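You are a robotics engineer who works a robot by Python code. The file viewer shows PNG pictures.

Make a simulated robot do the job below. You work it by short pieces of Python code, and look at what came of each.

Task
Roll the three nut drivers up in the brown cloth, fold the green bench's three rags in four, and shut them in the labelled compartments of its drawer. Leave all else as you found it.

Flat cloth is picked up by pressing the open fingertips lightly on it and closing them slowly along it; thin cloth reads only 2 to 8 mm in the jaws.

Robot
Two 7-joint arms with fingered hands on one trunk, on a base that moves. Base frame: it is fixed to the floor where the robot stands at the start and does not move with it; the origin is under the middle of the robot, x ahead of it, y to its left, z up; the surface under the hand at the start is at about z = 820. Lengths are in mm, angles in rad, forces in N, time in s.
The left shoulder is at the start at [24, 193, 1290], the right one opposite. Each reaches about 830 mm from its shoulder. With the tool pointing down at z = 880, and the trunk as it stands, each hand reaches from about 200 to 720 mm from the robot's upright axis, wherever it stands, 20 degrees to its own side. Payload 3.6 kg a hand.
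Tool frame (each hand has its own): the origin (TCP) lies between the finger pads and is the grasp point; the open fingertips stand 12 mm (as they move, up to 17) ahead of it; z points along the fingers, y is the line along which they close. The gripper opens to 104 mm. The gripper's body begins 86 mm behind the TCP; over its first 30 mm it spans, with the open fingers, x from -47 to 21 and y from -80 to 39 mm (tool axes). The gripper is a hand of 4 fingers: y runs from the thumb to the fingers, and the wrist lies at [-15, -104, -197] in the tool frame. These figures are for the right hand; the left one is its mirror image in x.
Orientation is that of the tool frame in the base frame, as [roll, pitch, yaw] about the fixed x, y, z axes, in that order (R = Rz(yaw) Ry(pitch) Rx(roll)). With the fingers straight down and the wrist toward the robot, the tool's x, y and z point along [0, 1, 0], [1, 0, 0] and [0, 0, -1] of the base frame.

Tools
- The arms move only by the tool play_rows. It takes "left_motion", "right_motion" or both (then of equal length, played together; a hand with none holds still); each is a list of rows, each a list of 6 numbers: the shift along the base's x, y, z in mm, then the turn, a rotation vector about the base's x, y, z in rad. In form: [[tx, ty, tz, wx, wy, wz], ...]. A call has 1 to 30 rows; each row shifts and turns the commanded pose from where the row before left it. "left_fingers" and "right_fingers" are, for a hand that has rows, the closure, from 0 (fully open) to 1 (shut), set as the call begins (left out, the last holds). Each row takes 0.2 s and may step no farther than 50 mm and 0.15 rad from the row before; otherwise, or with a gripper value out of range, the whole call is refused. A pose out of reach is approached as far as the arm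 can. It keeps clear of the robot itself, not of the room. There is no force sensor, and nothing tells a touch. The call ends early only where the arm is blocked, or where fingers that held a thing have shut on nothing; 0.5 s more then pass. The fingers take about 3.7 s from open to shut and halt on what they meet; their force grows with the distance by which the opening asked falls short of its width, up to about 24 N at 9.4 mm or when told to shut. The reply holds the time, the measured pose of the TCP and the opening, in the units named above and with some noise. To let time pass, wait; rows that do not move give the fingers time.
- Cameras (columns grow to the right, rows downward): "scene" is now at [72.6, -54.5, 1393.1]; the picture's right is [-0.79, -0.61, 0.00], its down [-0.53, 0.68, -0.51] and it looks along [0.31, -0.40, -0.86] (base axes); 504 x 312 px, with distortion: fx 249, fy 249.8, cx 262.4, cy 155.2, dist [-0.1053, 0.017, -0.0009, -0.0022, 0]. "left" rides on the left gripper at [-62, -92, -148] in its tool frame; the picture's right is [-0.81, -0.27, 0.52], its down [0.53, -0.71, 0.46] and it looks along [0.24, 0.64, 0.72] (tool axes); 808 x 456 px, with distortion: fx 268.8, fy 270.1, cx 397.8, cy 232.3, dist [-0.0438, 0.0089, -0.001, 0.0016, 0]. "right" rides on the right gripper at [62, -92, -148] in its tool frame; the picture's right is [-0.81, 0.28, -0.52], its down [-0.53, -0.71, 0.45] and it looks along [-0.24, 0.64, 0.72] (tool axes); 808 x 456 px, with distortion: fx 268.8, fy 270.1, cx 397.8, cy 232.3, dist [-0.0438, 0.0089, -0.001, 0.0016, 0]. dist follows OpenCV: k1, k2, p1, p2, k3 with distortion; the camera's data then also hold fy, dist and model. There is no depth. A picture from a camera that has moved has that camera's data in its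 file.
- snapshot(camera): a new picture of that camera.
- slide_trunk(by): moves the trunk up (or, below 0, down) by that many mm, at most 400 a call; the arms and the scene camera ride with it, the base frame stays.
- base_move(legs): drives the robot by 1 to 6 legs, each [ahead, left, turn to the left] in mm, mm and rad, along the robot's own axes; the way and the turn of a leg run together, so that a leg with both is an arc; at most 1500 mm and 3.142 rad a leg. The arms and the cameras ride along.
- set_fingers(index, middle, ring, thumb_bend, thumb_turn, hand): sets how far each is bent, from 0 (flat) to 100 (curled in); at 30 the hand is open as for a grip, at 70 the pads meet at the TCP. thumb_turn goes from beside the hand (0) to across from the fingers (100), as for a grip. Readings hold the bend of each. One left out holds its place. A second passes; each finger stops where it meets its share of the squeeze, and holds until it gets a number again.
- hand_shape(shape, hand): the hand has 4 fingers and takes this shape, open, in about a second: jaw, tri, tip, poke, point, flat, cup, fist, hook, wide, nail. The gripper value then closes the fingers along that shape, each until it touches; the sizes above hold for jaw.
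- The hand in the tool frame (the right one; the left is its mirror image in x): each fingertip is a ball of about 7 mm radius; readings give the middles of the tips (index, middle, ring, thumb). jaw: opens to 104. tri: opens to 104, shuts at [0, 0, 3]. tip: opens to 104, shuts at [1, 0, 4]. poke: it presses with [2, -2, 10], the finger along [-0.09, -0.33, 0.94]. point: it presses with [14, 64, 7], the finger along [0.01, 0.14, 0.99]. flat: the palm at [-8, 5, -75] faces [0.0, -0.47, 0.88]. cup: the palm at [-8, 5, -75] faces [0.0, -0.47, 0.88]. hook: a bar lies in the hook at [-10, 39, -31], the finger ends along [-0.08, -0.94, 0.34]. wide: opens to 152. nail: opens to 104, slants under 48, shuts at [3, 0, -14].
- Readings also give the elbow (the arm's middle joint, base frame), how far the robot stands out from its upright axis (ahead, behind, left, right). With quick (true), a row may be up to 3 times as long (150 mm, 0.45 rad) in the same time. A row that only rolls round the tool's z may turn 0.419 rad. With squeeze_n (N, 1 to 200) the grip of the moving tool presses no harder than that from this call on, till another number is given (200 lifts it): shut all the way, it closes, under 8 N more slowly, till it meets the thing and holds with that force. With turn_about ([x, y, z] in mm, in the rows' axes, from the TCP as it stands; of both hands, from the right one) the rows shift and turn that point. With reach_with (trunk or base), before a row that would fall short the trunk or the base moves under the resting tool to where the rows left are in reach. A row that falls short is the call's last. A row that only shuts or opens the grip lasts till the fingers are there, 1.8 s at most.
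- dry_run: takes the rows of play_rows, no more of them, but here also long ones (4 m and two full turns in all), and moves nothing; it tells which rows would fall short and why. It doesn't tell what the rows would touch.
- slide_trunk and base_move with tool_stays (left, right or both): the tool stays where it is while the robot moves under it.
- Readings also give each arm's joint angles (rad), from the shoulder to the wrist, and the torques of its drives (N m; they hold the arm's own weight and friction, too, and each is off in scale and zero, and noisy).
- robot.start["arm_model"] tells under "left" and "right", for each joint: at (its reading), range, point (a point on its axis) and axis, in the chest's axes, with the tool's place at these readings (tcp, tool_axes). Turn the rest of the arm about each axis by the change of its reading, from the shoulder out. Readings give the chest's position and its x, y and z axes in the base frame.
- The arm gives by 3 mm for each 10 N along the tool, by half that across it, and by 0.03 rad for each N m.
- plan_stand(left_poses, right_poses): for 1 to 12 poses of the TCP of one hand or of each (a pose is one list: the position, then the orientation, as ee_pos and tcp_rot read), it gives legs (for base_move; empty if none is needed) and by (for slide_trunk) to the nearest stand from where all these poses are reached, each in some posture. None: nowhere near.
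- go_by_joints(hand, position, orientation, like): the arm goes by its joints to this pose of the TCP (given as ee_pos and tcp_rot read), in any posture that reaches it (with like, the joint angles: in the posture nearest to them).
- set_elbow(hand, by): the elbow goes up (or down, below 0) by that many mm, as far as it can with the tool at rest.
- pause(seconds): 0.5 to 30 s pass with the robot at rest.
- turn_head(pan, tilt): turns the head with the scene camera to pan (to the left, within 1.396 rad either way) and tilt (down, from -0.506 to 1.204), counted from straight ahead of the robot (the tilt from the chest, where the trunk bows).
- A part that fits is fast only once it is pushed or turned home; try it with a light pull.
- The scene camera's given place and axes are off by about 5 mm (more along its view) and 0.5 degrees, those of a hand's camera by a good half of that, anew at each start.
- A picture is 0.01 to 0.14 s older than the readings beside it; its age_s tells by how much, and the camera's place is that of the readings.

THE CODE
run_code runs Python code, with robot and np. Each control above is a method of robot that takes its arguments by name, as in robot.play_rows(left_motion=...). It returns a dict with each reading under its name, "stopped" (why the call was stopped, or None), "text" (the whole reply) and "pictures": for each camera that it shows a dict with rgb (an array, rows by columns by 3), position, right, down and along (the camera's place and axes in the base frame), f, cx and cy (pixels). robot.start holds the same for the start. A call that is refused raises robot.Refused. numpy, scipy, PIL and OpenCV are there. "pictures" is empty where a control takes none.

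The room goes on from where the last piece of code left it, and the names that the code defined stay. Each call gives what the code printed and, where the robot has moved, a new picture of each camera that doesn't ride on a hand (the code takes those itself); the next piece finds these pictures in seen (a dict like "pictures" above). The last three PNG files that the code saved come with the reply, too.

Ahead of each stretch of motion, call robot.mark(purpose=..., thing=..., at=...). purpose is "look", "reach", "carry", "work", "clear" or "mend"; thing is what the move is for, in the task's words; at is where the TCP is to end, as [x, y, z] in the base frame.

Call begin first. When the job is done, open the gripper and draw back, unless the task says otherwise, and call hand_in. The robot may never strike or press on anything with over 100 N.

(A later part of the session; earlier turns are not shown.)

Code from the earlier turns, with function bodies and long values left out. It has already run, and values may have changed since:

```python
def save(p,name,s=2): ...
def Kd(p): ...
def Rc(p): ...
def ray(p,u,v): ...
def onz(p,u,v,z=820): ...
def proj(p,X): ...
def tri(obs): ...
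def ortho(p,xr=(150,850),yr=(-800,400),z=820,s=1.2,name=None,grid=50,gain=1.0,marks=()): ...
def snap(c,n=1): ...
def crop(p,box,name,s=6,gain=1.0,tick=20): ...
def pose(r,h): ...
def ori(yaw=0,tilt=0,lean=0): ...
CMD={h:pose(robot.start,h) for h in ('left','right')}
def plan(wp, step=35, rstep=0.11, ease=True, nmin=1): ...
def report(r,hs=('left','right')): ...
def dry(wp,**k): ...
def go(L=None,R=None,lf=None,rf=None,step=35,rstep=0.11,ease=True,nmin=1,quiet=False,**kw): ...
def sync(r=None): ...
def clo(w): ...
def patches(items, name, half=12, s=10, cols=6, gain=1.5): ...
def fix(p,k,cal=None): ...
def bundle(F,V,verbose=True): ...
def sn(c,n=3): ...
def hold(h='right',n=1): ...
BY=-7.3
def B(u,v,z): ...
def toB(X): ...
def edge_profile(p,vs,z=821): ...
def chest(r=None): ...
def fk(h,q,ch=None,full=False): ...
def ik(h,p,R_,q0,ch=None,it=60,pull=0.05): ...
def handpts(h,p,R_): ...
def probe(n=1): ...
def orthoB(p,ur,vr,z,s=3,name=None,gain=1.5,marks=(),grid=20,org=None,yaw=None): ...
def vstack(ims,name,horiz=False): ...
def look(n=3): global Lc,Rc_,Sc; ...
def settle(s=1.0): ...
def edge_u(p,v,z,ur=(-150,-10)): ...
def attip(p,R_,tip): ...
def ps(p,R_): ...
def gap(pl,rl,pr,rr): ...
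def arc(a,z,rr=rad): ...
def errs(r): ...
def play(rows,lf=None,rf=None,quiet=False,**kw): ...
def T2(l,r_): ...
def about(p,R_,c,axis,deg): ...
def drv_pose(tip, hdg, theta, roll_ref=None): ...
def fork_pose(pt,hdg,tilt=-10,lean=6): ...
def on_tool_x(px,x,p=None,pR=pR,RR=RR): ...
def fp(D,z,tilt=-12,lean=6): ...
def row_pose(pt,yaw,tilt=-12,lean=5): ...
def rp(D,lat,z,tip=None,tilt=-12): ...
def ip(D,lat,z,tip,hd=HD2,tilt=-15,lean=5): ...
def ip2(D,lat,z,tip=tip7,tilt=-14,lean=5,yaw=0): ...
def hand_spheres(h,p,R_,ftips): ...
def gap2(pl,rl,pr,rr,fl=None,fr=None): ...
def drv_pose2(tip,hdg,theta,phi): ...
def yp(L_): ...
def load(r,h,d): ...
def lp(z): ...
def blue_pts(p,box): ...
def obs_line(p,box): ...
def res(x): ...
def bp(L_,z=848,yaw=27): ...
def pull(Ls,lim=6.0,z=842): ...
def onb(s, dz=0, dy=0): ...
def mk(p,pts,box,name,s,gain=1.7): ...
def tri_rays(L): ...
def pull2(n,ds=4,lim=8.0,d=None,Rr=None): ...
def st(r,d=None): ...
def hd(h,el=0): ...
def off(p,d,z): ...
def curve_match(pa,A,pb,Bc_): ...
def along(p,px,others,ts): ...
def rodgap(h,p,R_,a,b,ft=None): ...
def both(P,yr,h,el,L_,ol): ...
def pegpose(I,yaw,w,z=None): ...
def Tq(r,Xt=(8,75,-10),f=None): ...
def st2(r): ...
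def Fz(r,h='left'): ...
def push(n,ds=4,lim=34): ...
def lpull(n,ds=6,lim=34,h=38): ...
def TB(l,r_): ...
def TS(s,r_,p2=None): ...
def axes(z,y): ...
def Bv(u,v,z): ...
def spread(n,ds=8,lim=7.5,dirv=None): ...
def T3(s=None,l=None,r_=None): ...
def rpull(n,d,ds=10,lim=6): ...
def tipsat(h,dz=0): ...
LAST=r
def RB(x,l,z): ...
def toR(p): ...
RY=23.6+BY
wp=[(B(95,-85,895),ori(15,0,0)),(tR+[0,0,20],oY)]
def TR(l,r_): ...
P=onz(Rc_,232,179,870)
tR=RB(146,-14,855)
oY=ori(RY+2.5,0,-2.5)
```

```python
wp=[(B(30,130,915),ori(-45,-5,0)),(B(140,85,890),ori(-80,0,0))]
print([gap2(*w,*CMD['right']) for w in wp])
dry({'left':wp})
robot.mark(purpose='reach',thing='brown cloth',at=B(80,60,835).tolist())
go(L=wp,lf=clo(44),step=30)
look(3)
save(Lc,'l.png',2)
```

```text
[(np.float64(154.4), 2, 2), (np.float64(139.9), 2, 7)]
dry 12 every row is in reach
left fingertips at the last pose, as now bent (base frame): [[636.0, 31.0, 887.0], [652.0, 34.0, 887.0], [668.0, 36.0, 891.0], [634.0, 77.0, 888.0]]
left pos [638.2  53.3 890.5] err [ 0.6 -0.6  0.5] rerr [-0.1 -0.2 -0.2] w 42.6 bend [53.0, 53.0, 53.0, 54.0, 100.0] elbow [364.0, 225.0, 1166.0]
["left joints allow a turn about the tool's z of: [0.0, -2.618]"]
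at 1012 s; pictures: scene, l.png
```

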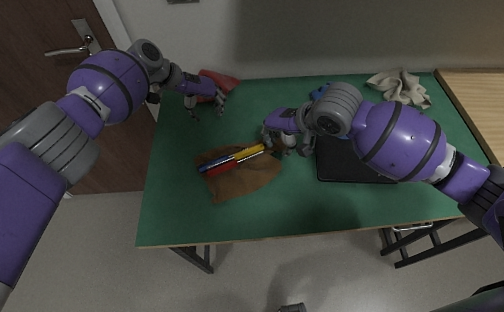

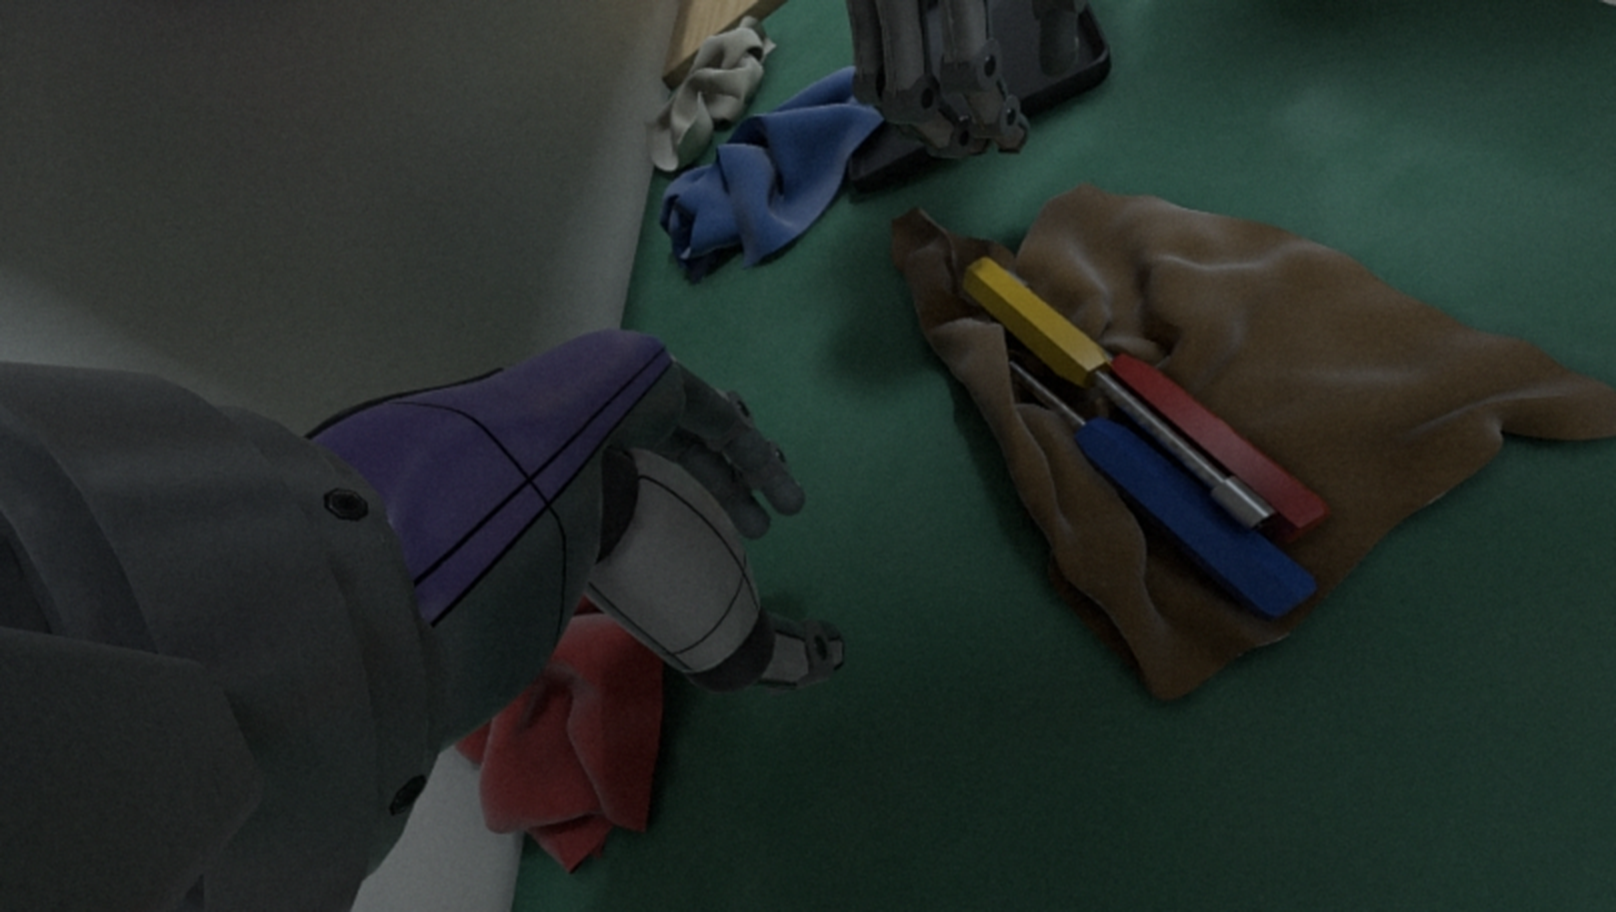

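```python
Lc=sn('left',8)
crop(Lc,(440,120,660,370),'l.png',5,2.3)
print(toB(Lc['position']))
orthoB(Lc,(-20,120),(-100,150),824,5,'o2.png',2.3)
```

```text
[  49.47664351  155.18613659 1039.58046768]
at 1012 s; pictures: l.png, o2.png
```

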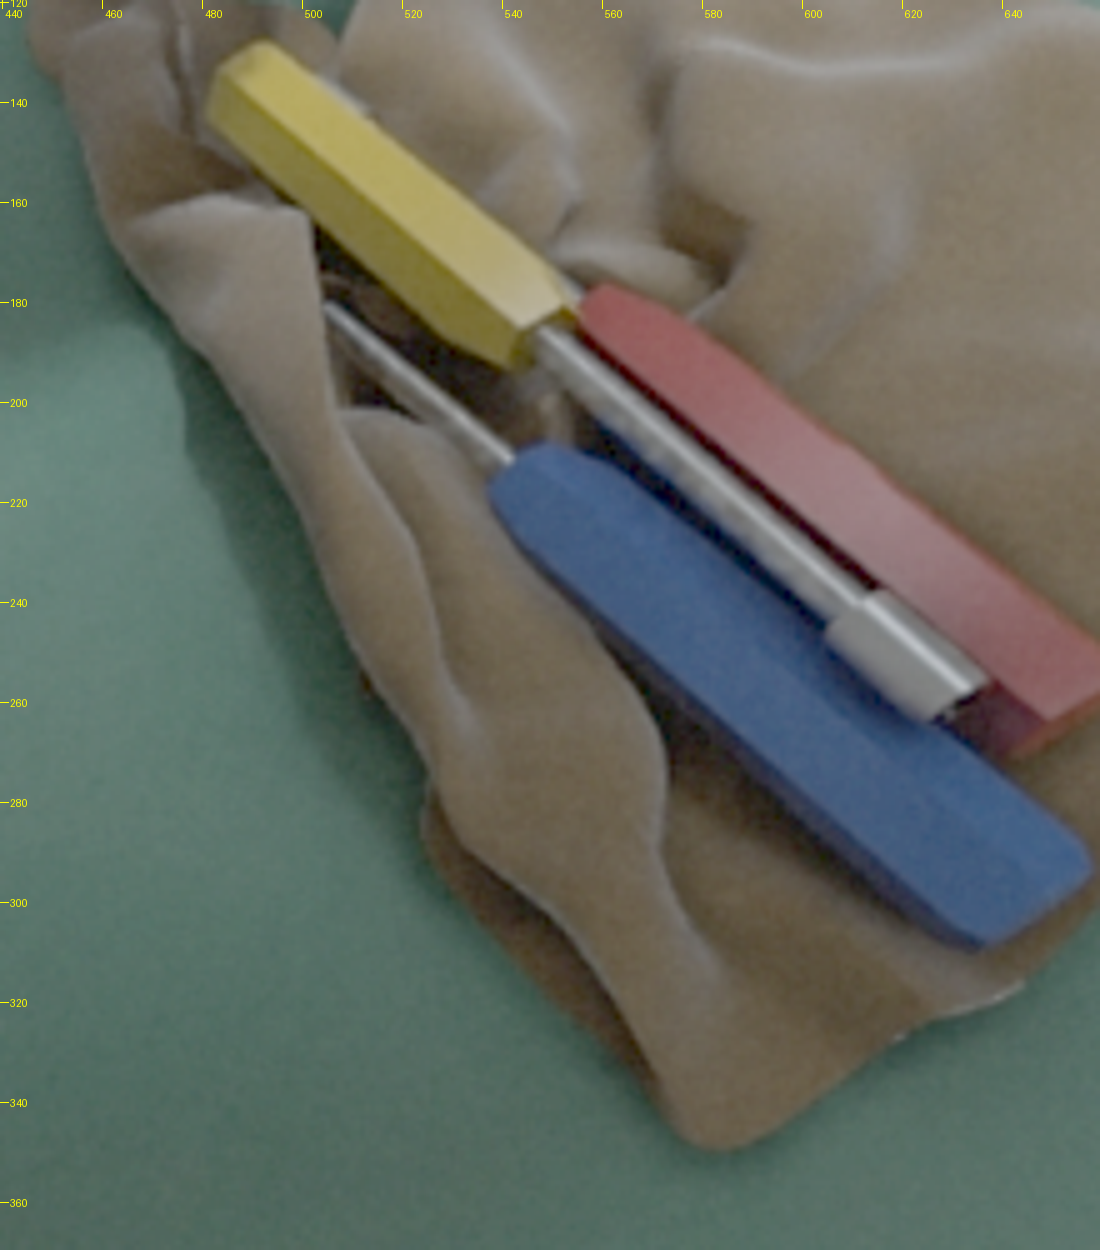

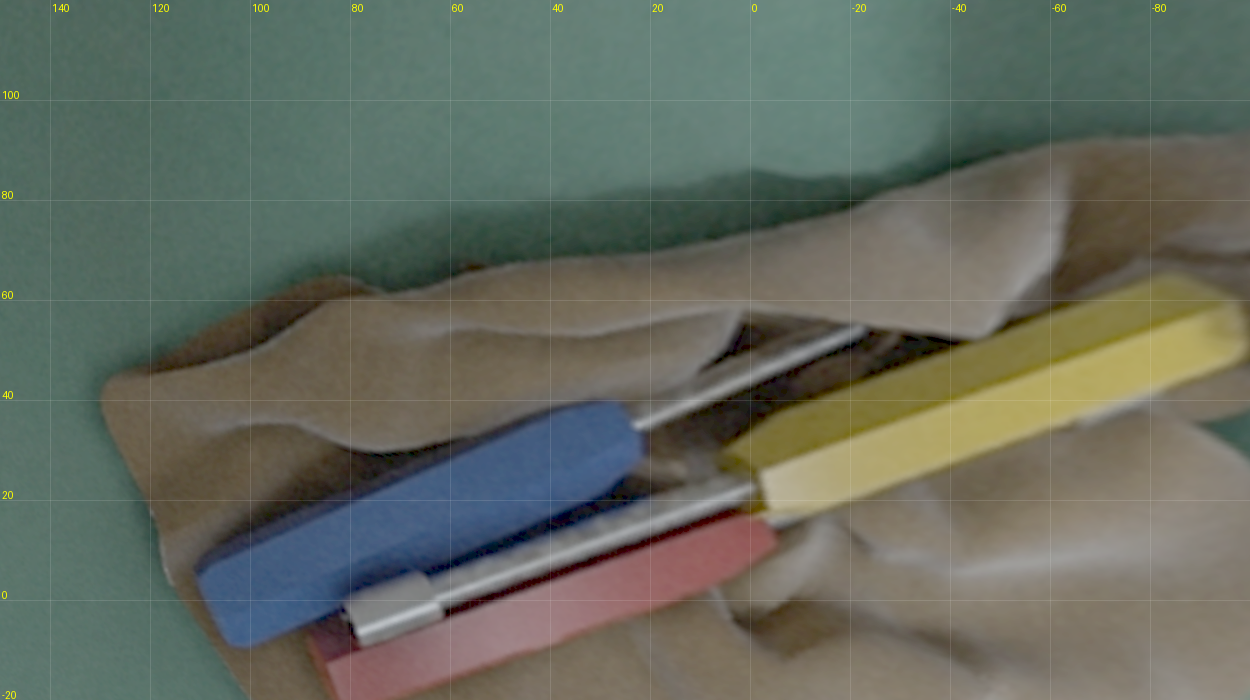

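```python
oD=ori(-2,22,0)
ft=np.array([-6,42,3.6])   # index tip in the tool frame at 70 mm
def byTip(P,o,t): return P-o.apply(t)
way=[B(100,46,858),B(84,44,837),B(59,42,835),B(58,42,829.5)]
wp=[(byTip(P,oD,ft),oD) for P in way]
wp[0]=(wp[0][0]+[0,0,8],ori(-20,16,0))
print([toB(w[0]).round() for w in wp],[gap2(*w,*CMD['right']) for w in wp])
dry({'left':wp})
```

```text
[array([ 62.,  49., 885.]), array([ 46.,  47., 856.]), array([ 21.,  45., 854.]), array([ 20.,  45., 849.])] [(np.float64(60.8), 28, 15), (np.float64(30.1), 28, 15), (np.float64(33.2), 28, 15), (np.float64(31.2), 28, 15)]
dry 16 every row is in reach
left fingertips at the last pose, as now bent (base frame): [[539.0, 22.0, 835.0], [540.0, 39.0, 835.0], [543.0, 55.0, 838.0], [486.0, 30.0, 857.0]]
at 1012 s; pictures: scene
```

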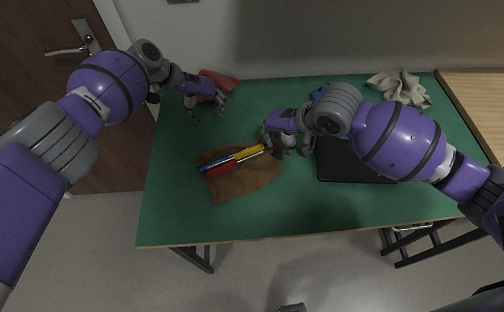

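```python
robot.mark(purpose='reach',thing='brown cloth',at=wp[-1][0].tolist())
Rw=(B(30,-130,900),ori(45,0,0))
go(L=wp[:2],R=[(B(18,-112,900),ori(40,0,0)),Rw],lf=clo(70),step=[28,12],rstep=0.13)
print([toB(t).round(1) for t in tipsat('left')])
go(L=wp[2:],step=[7,3])
print([toB(t).round(1) for t in tipsat('left')], LAST['left_ee_pos'])
look(2); crop(Rc_,(200,40,500,280),'r.png',4,2); crop(Lc,(300,120,600,360),'l.png',4,2)
```

```text
left pos [539.9  27.7 856.2] err [0.5 0.  0.1] rerr [-0.2  0.1  0.2] w 67.5 bend [43.0, 43.0, 43.0, 45.0, 99.0] elbow [349.0, 267.0, 1152.0]
right pos [ 501.4 -145.1  899.9] err [ 0.3  0.3 -0.1] rerr [ 0.  -0.  -0.1] w 29.7 bend [59.0, 58.0, 58.0, 58.0, 100.0] elbow [208.0, -405.0, 1100.0]
["left joints allow a turn about the tool's z of: [1.396, -1.222]", "right joints allow a turn about the tool's z of: [2.094, -2.967]"]
[array([ 83.6,  43.8, 837.3]), array([ 82. ,  61.5, 836.5]), array([ 83.5,  76.8, 839.9]), array([  5.7,  42.4, 868.8])]
left pos [514.   29.3 849.5] err [0.6 0.3 0.9] rerr [-0.1 -0.   0.1] w 67.8 bend [43.0, 43.0, 43.0, 45.0, 99.0] elbow [342.9, 282.0, 1148.0]
["left joints allow a turn about the tool's z of: [1.571, -1.396]"]
[array([ 57.6,  41.8, 829.8]), array([ 56. ,  59.5, 829. ]), array([ 57.5,  74.8, 832.4]), array([-20.3,  40.4, 861.3])] [514.0, 29.3, 849.5]
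at 1016 s; pictures: scene, r.png, l.png
```

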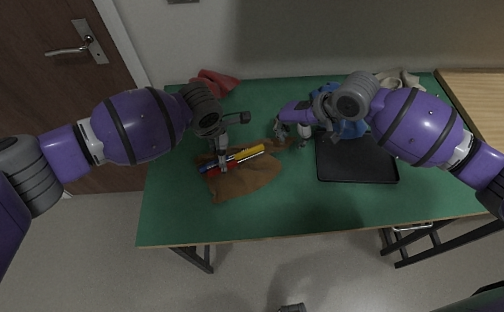

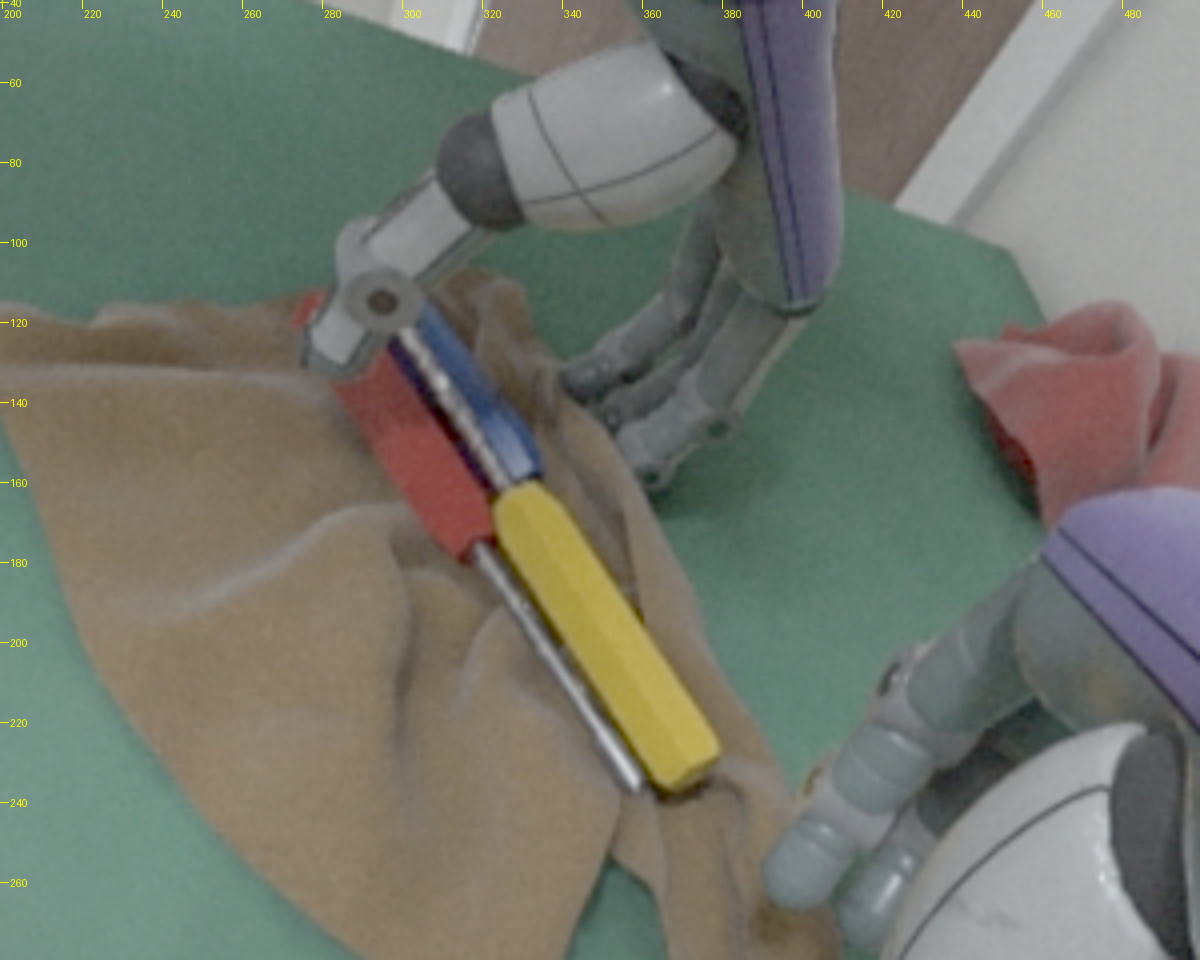

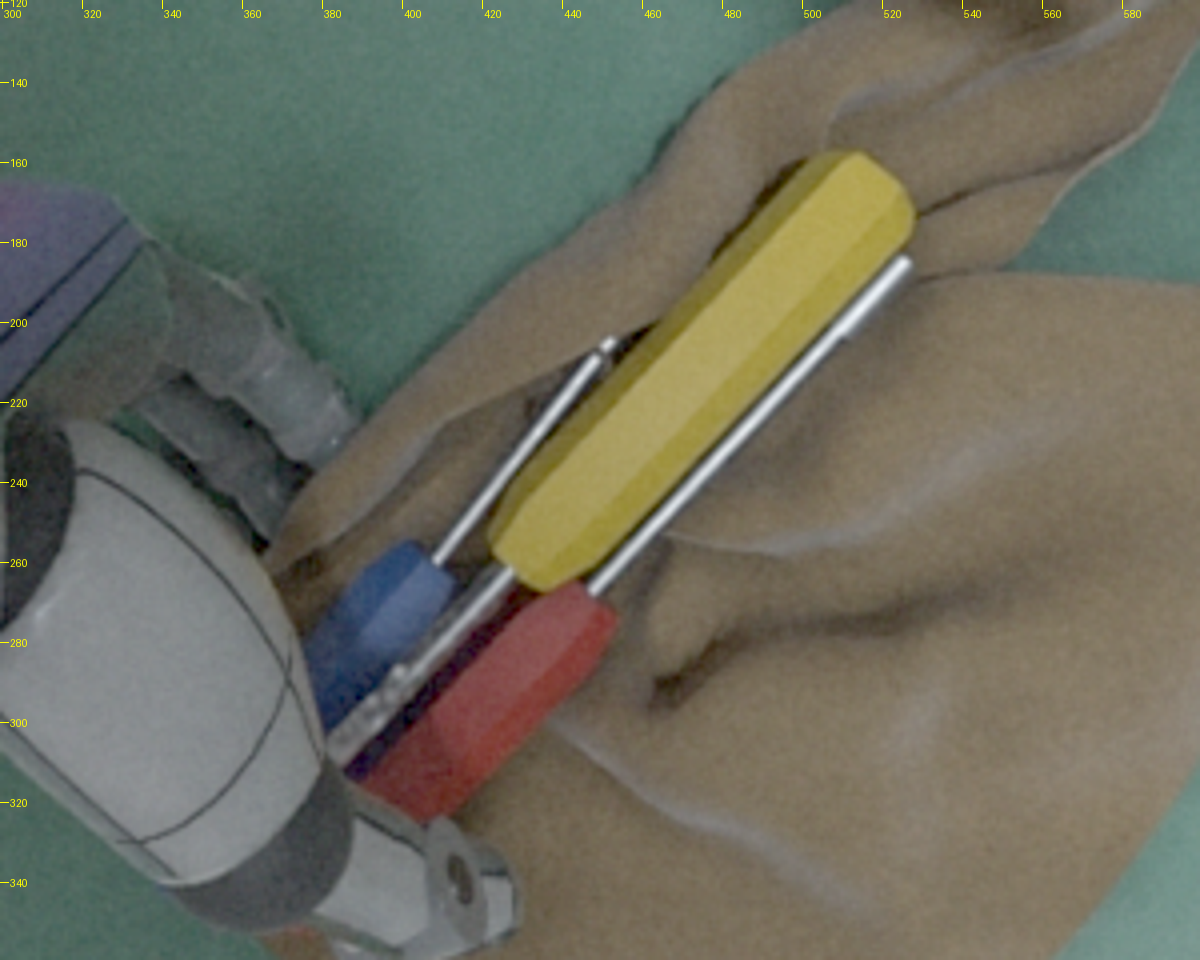

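```python
p0=CMD['left'][0].copy()
robot.mark(purpose='work',thing='brown cloth',at=(p0+Bv(55,10,-2)).tolist())
go(L=[(p0+Bv(0,0,-2),oD),(p0+Bv(28,4,-2.5),oD)],step=[2,7])
look(2); crop(Rc_,(200,40,500,280),'r.png',4,2); crop(Lc,(300,120,600,360),'l.png',4,2)
```

```text
left pos [540.6  28.4 847.2] err [-1.1 -1.   1.1] rerr [-0.3 -0.   0. ] w 67.5 bend [44.0, 44.0, 43.0, 44.0, 99.0] elbow [348.0, 265.0, 1149.0]
["left joints allow a turn about the tool's z of: [1.396, -1.047]"]
at 1018 s; pictures: scene, r.png, l.png
```

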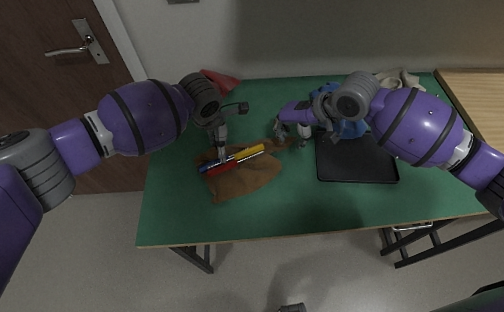

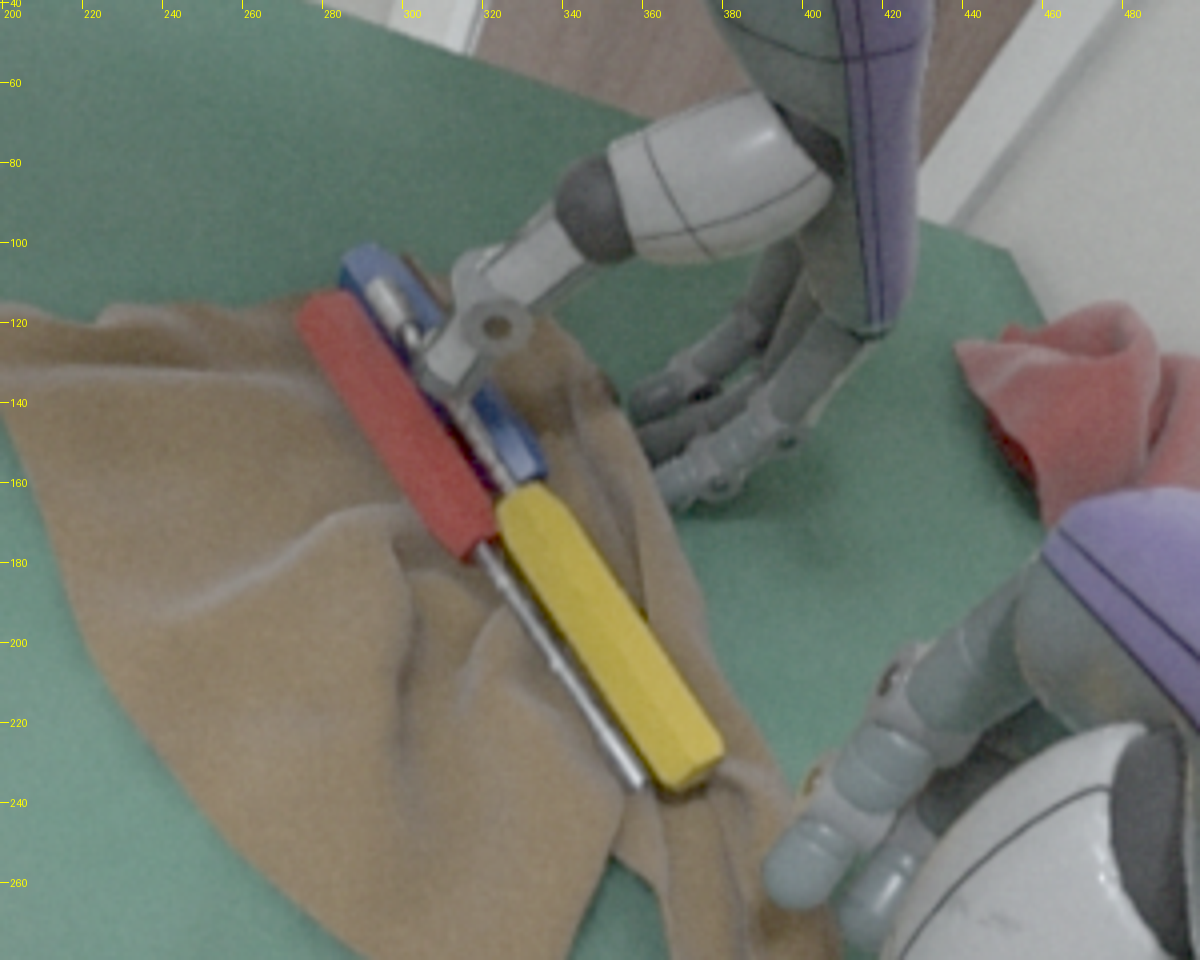

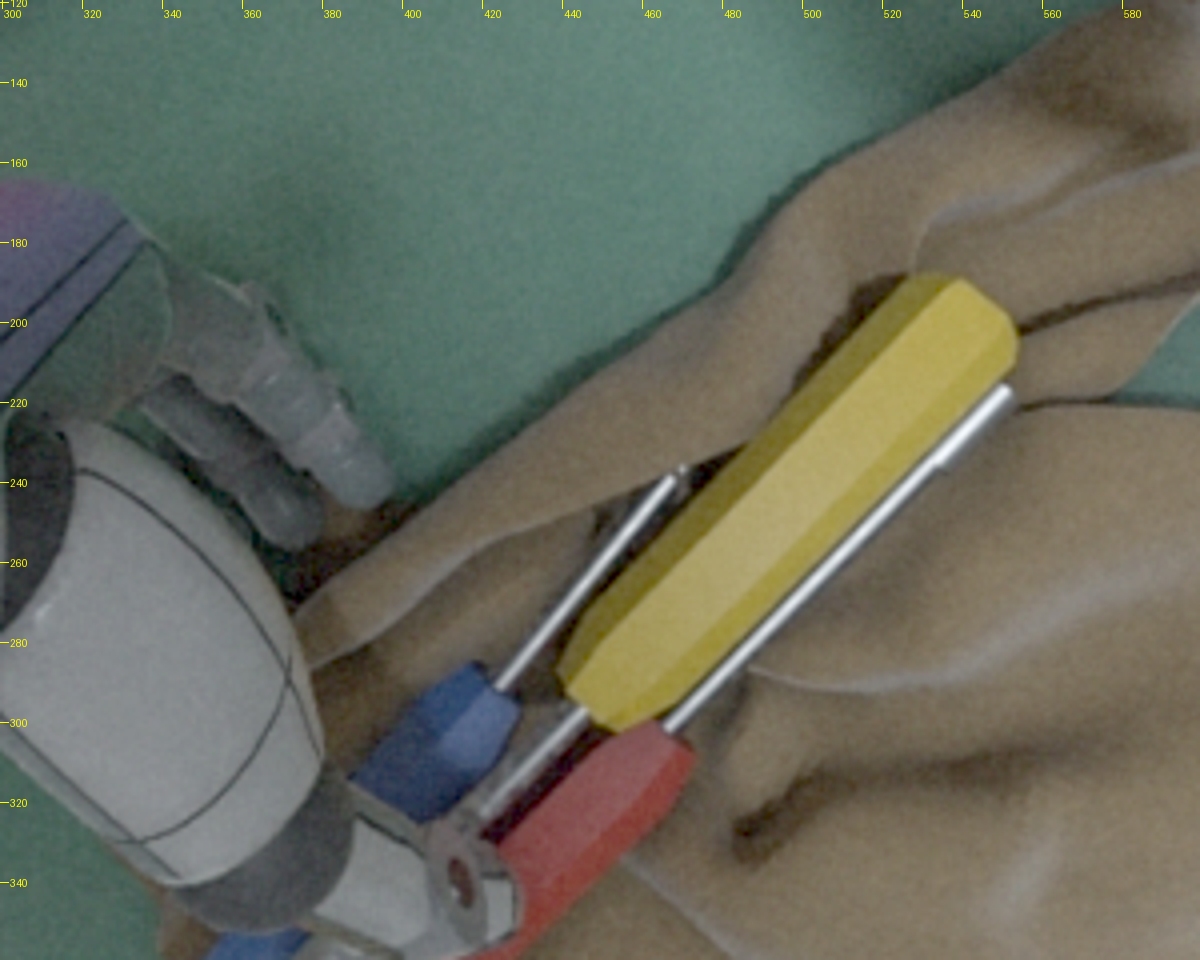

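```python
go(L=[(p0+Bv(50,12,-2.5),oD),(p0+Bv(72,24,-2.5),oD)],step=8)
look(2); crop(Rc_,(200,40,500,280),'r.png',4,2); crop(Lc,(300,160,600,400),'l.png',4,2)
```

```text
left pos [588.1  43.  847.8] err [ 0.2 -0.7  1.7] rerr [-0.3 -0.1 -0.1] w 70.0 bend [43.0, 42.0, 43.0, 44.0, 99.0] elbow [356.0, 241.0, 1154.0]
["left joints allow a turn about the tool's z of: [0.873, -0.873]"]
at 1020 s; pictures: scene, r.png, l.png
```

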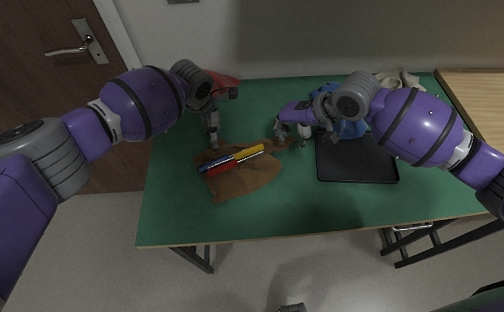

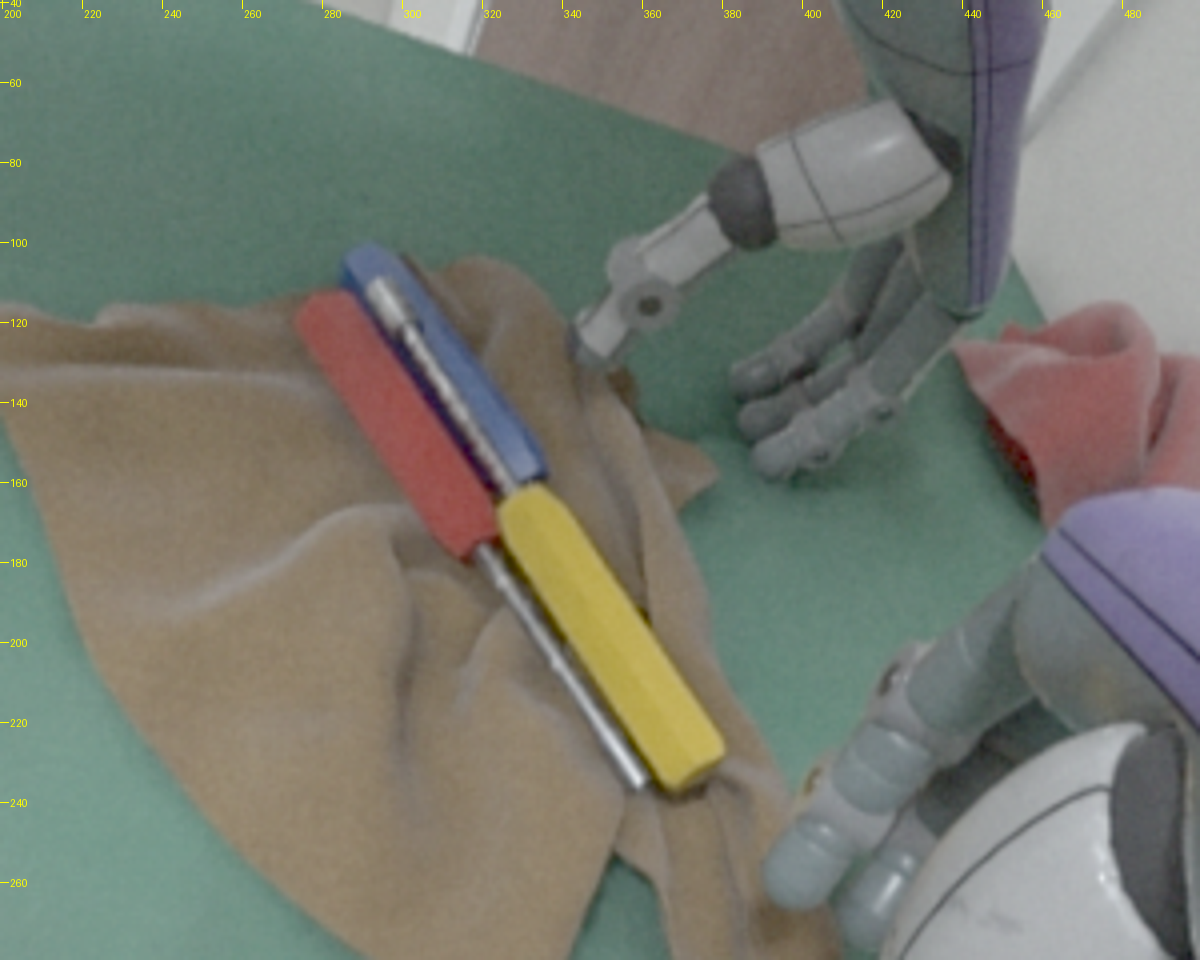

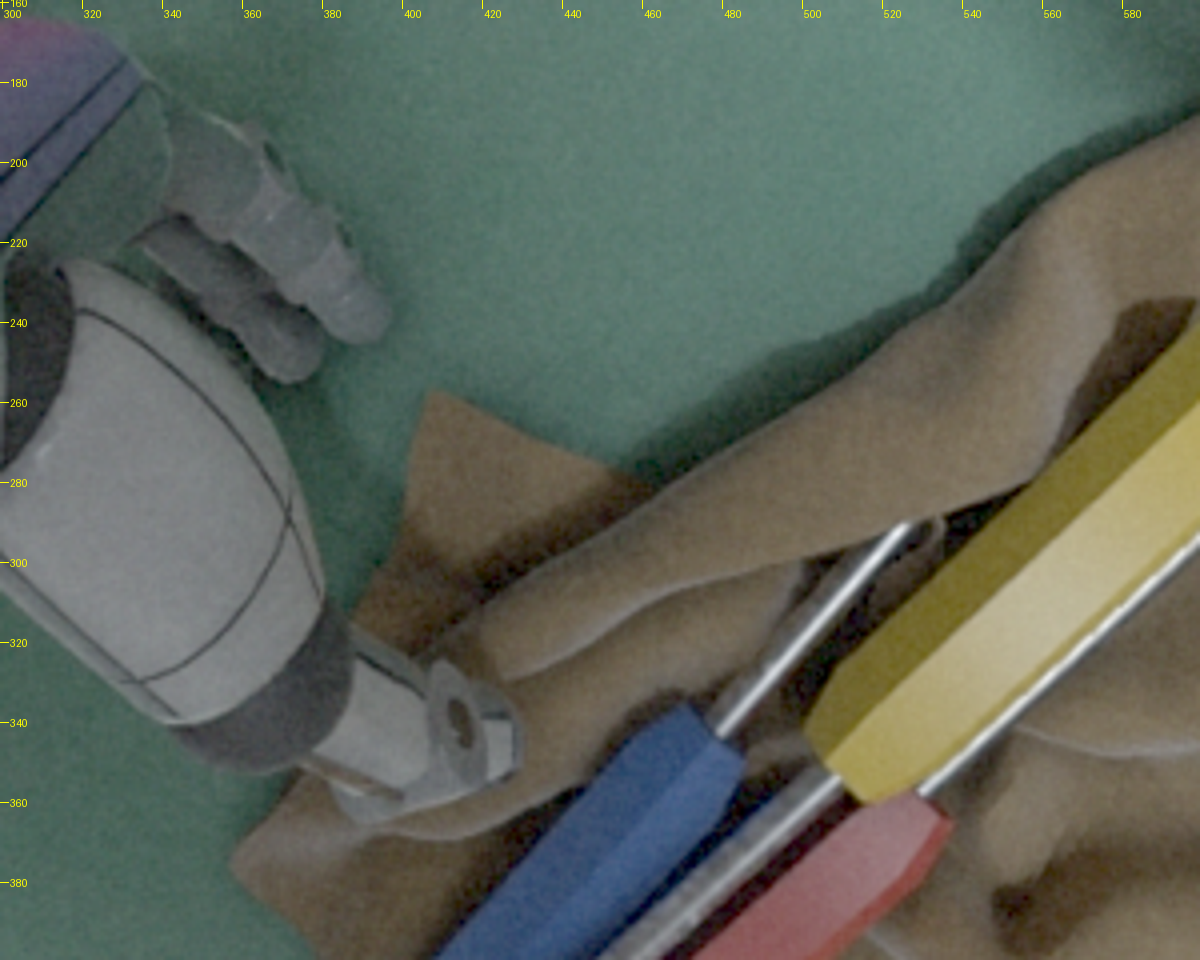

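```python
pL=B(-71,56,833); oL=ori(50+BY,0,0)
pR=B(-10,-82,833.5); oR=ori(2+BY,0,0)
print('both std',gap2(pL,oL,pR,oR))
print('L first',[gap2(pL+[0,0,8],ori(y+BY,0,l),pR,oR) for y,l in ((24,-15),(10,-20),(0,-20))])
print('R first',[gap2(pL,oL,pR+[0,0,8],ori(y+BY,0,l)) for y,l in ((24,15),(35,20),(45,20))])
print('end',[gap2(RB(15,0,868),ori(RY-5,t,-l),RB(178,0,872),ori(RY+5,t,l)) for t,l in ((0,12),(25,12),(25,8))])
dry({'left':[(B(20,70,900),ori(15,8,0)),(pL+[0,0,25],oL),(pL,oL),(RB(15,-50,880),ori(RY-5,10,-12)),(RB(15,0,868),ori(RY-5,25,-12))]})
dry({'right':[(pR+[0,0,25],oR),(pR,oR),(RB(178,-50,880),ori(RY+5,10,12)),(RB(178,0,868),ori(RY+5,25,12))]})
orthoB(Rc_,(-120,80),(-140,130),826,4,'o2.png',1.9)
```

```text
both std (np.float64(-8.7), 28, 18)
L first [(np.float64(7.1), 28, 28), (np.float64(37.6), 28, 28), (np.float64(50.8), 28, 28)]
R first [(np.float64(9.4), 28, 28), (np.float64(33.4), 28, 28), (np.float64(45.8), 28, 28)]
end [(np.float64(75.6), 28, 28), (np.float64(62.5), 28, 28), (np.float64(40.9), 28, 28)]
dry 20 every row is in reach
left fingertips at the last pose, as now bent (base frame): [[547.0, 84.0, 849.0], [543.0, 101.0, 845.0], [540.0, 117.0, 845.0], [470.0, 75.0, 884.0]]
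dry 19 every row is in reach
right fingertips at the last pose, as now bent (base frame): [[569.0, -60.0, 856.0], [575.0, -76.0, 853.0], [582.0, -91.0, 853.0], [534.0, -80.0, 875.0]]
at 1020 s; pictures: scene, o2.png
```

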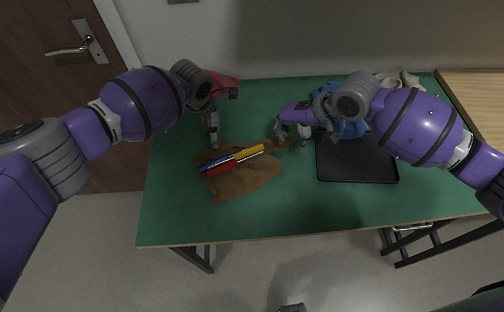

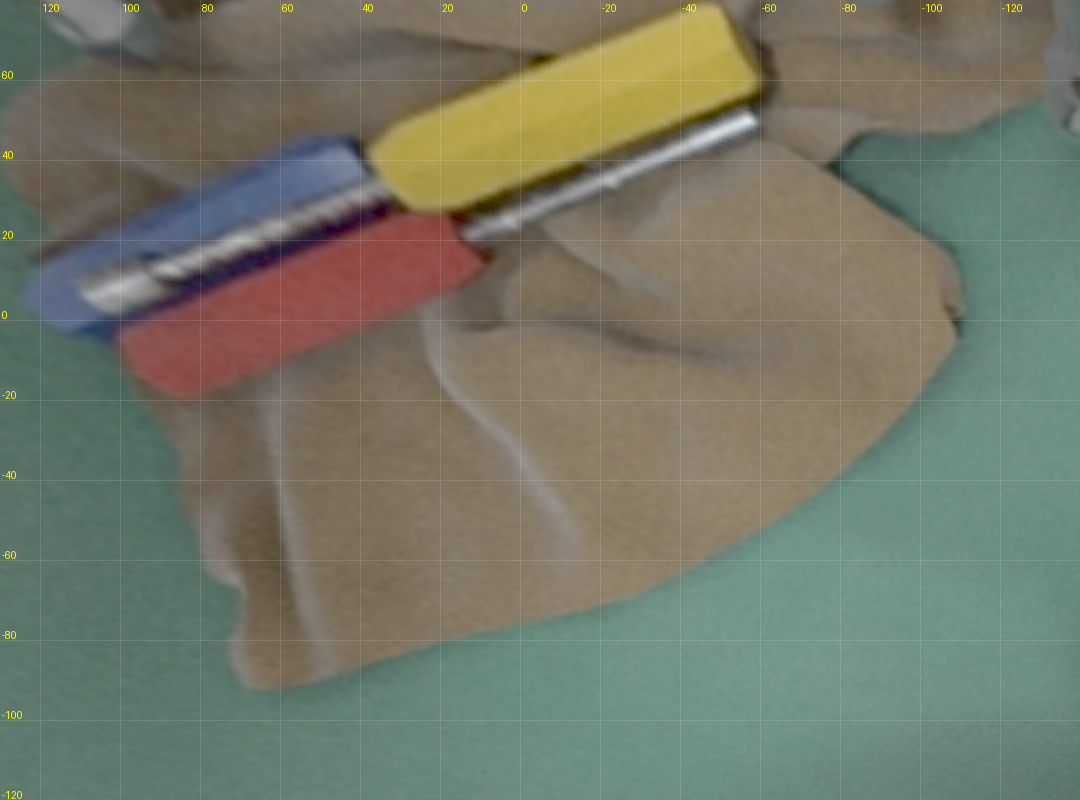

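```python
pL=B(-70,55,832.8); oL=ori(55+BY,0,0)
print(gap2(pL,oL,*CMD['right']))
robot.mark(purpose='reach',thing='brown cloth',at=pL.tolist())
go(L=[(CMD['left'][0]+Bv(-4,0,26),ori(0,19,0)),(B(10,72,900),ori(22,10,0)),(pL+[0,0,24],oL)],lf=clo(64),step=[16,32,28])
look(2)
orthoB(Lc,(-130,20),(-20,140),824,5,'o2.png',1.9,marks=[np.r_[t[:2],824] for t in tipsat('left')])
```

```text
(np.float64(84.1), 28, 28)
left pos [425.9  50.8 857.8] err [ 0.4 -0.   1. ] rerr [-0.2 -0.1 -0. ] w 65.0 bend [45.0, 45.0, 45.0, 45.0, 99.0] elbow [315.0, 269.0, 1100.0]
["left joints allow a turn about the tool's z of: [2.269, -0.698]"]
at 1023 s; pictures: scene, o2.png
```

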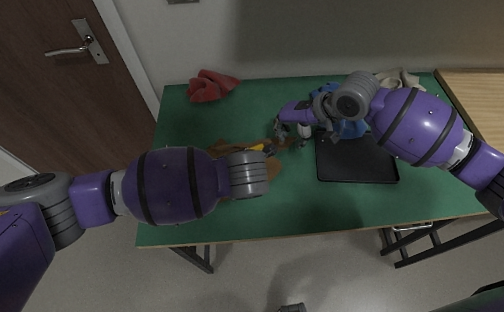

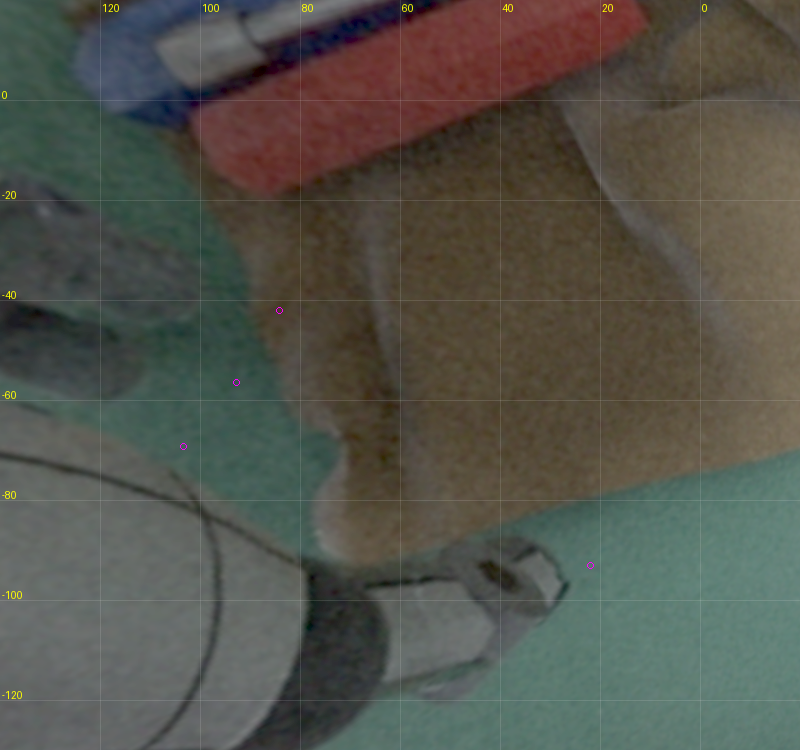

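```python
pL=B(-71,56,832.0)
go(L=[(pL+[0,0,8],oL),(pL,oL)],step=[12,5])
robot.mark(purpose='work',thing='brown cloth',at=pL.tolist())
play(hold('left',6),lf=1.0,squeeze_n=16)
pR=B(-10,-82,833.3); oR=ori(2+BY,0,0)
L=[(pL+[0,0,9],ori(45+BY,0,-3)),(B(-69,60,848),ori(22+BY,0,-13)),(B(-68,62,850),ori(4+BY,0,-20))]
R=[(B(24,-126,898),ori(38,0,0)),(B(8,-110,885),ori(18,0,0)),(pR+[0,0,26],oR)]
print([gap2(*a,*b) for a,b in zip(L,R)],gap2(*L[-1],pR,oR))
robot.mark(purpose='reach',thing='brown cloth',at=pR.tolist())
go(L=L,R=R,rf=clo(58),step=22)
look(2); print(LAST['left_fingertips'])
orthoB(Rc_,(-110,70),(-140,100),826,4,'o2.png',1.9,marks=[np.r_[t[:2],826] for t in tipsat('right')]); save(Rc_,'r.png',2); save(Lc,'l.png',2)
```

```text
left pos [425.1  52.2 832.6] err [0.5 0.2 0.6] rerr [-0.1 -0.  -0.1] w 65.0 bend [45.0, 45.0, 45.0, 45.0, 99.0] elbow [308.0, 267.0, 1091.0]
["left joints allow a turn about the tool's z of: [2.269, -0.873]"]
left pos [425.8  52.9 834.4] err [1.2 0.9 2.4] rerr [-0.1 -0.1 -0. ] w 0.0 bend [69.0, 71.0, 72.0, 70.0, 100.0] elbow [308.0, 267.0, 1092.0]
["left joints allow a turn about the tool's z of: [2.269, -0.873]"]
[(np.float64(70.7), 28, 28), (np.float64(62.3), 28, 28), (np.float64(46.1), 28, 28)] (np.float64(50.6), 28, 28)
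left pos [428.6  57.8 850.4] err [0.3 0.3 0.4] rerr [ 0.2 -0.  -0. ] w 0.0 bend [69.0, 71.0, 72.0, 70.0, 100.0] elbow [278.0, 397.0, 1163.0]
right pos [467.4 -92.4 859.2] err [-0.2  0.3 -0.1] rerr [ 0.2 -0.1 -0. ] w 55.7 bend [48.0, 48.0, 48.0, 49.0, 100.0] elbow [166.0, -307.0, 1013.0]
["left joints allow a turn about the tool's z of: [5.76, -2.094]", "right joints allow a turn about the tool's z of: [1.396, -4.189]"]
[[-6.9, 7.7, 4.2], [11.4, 2.8, 5.1], [27.0, -0.7, 0.6], [-0.3, -3.8, 3.2]]
at 1031 s; pictures: scene, o2.png, r.png, l.png
```

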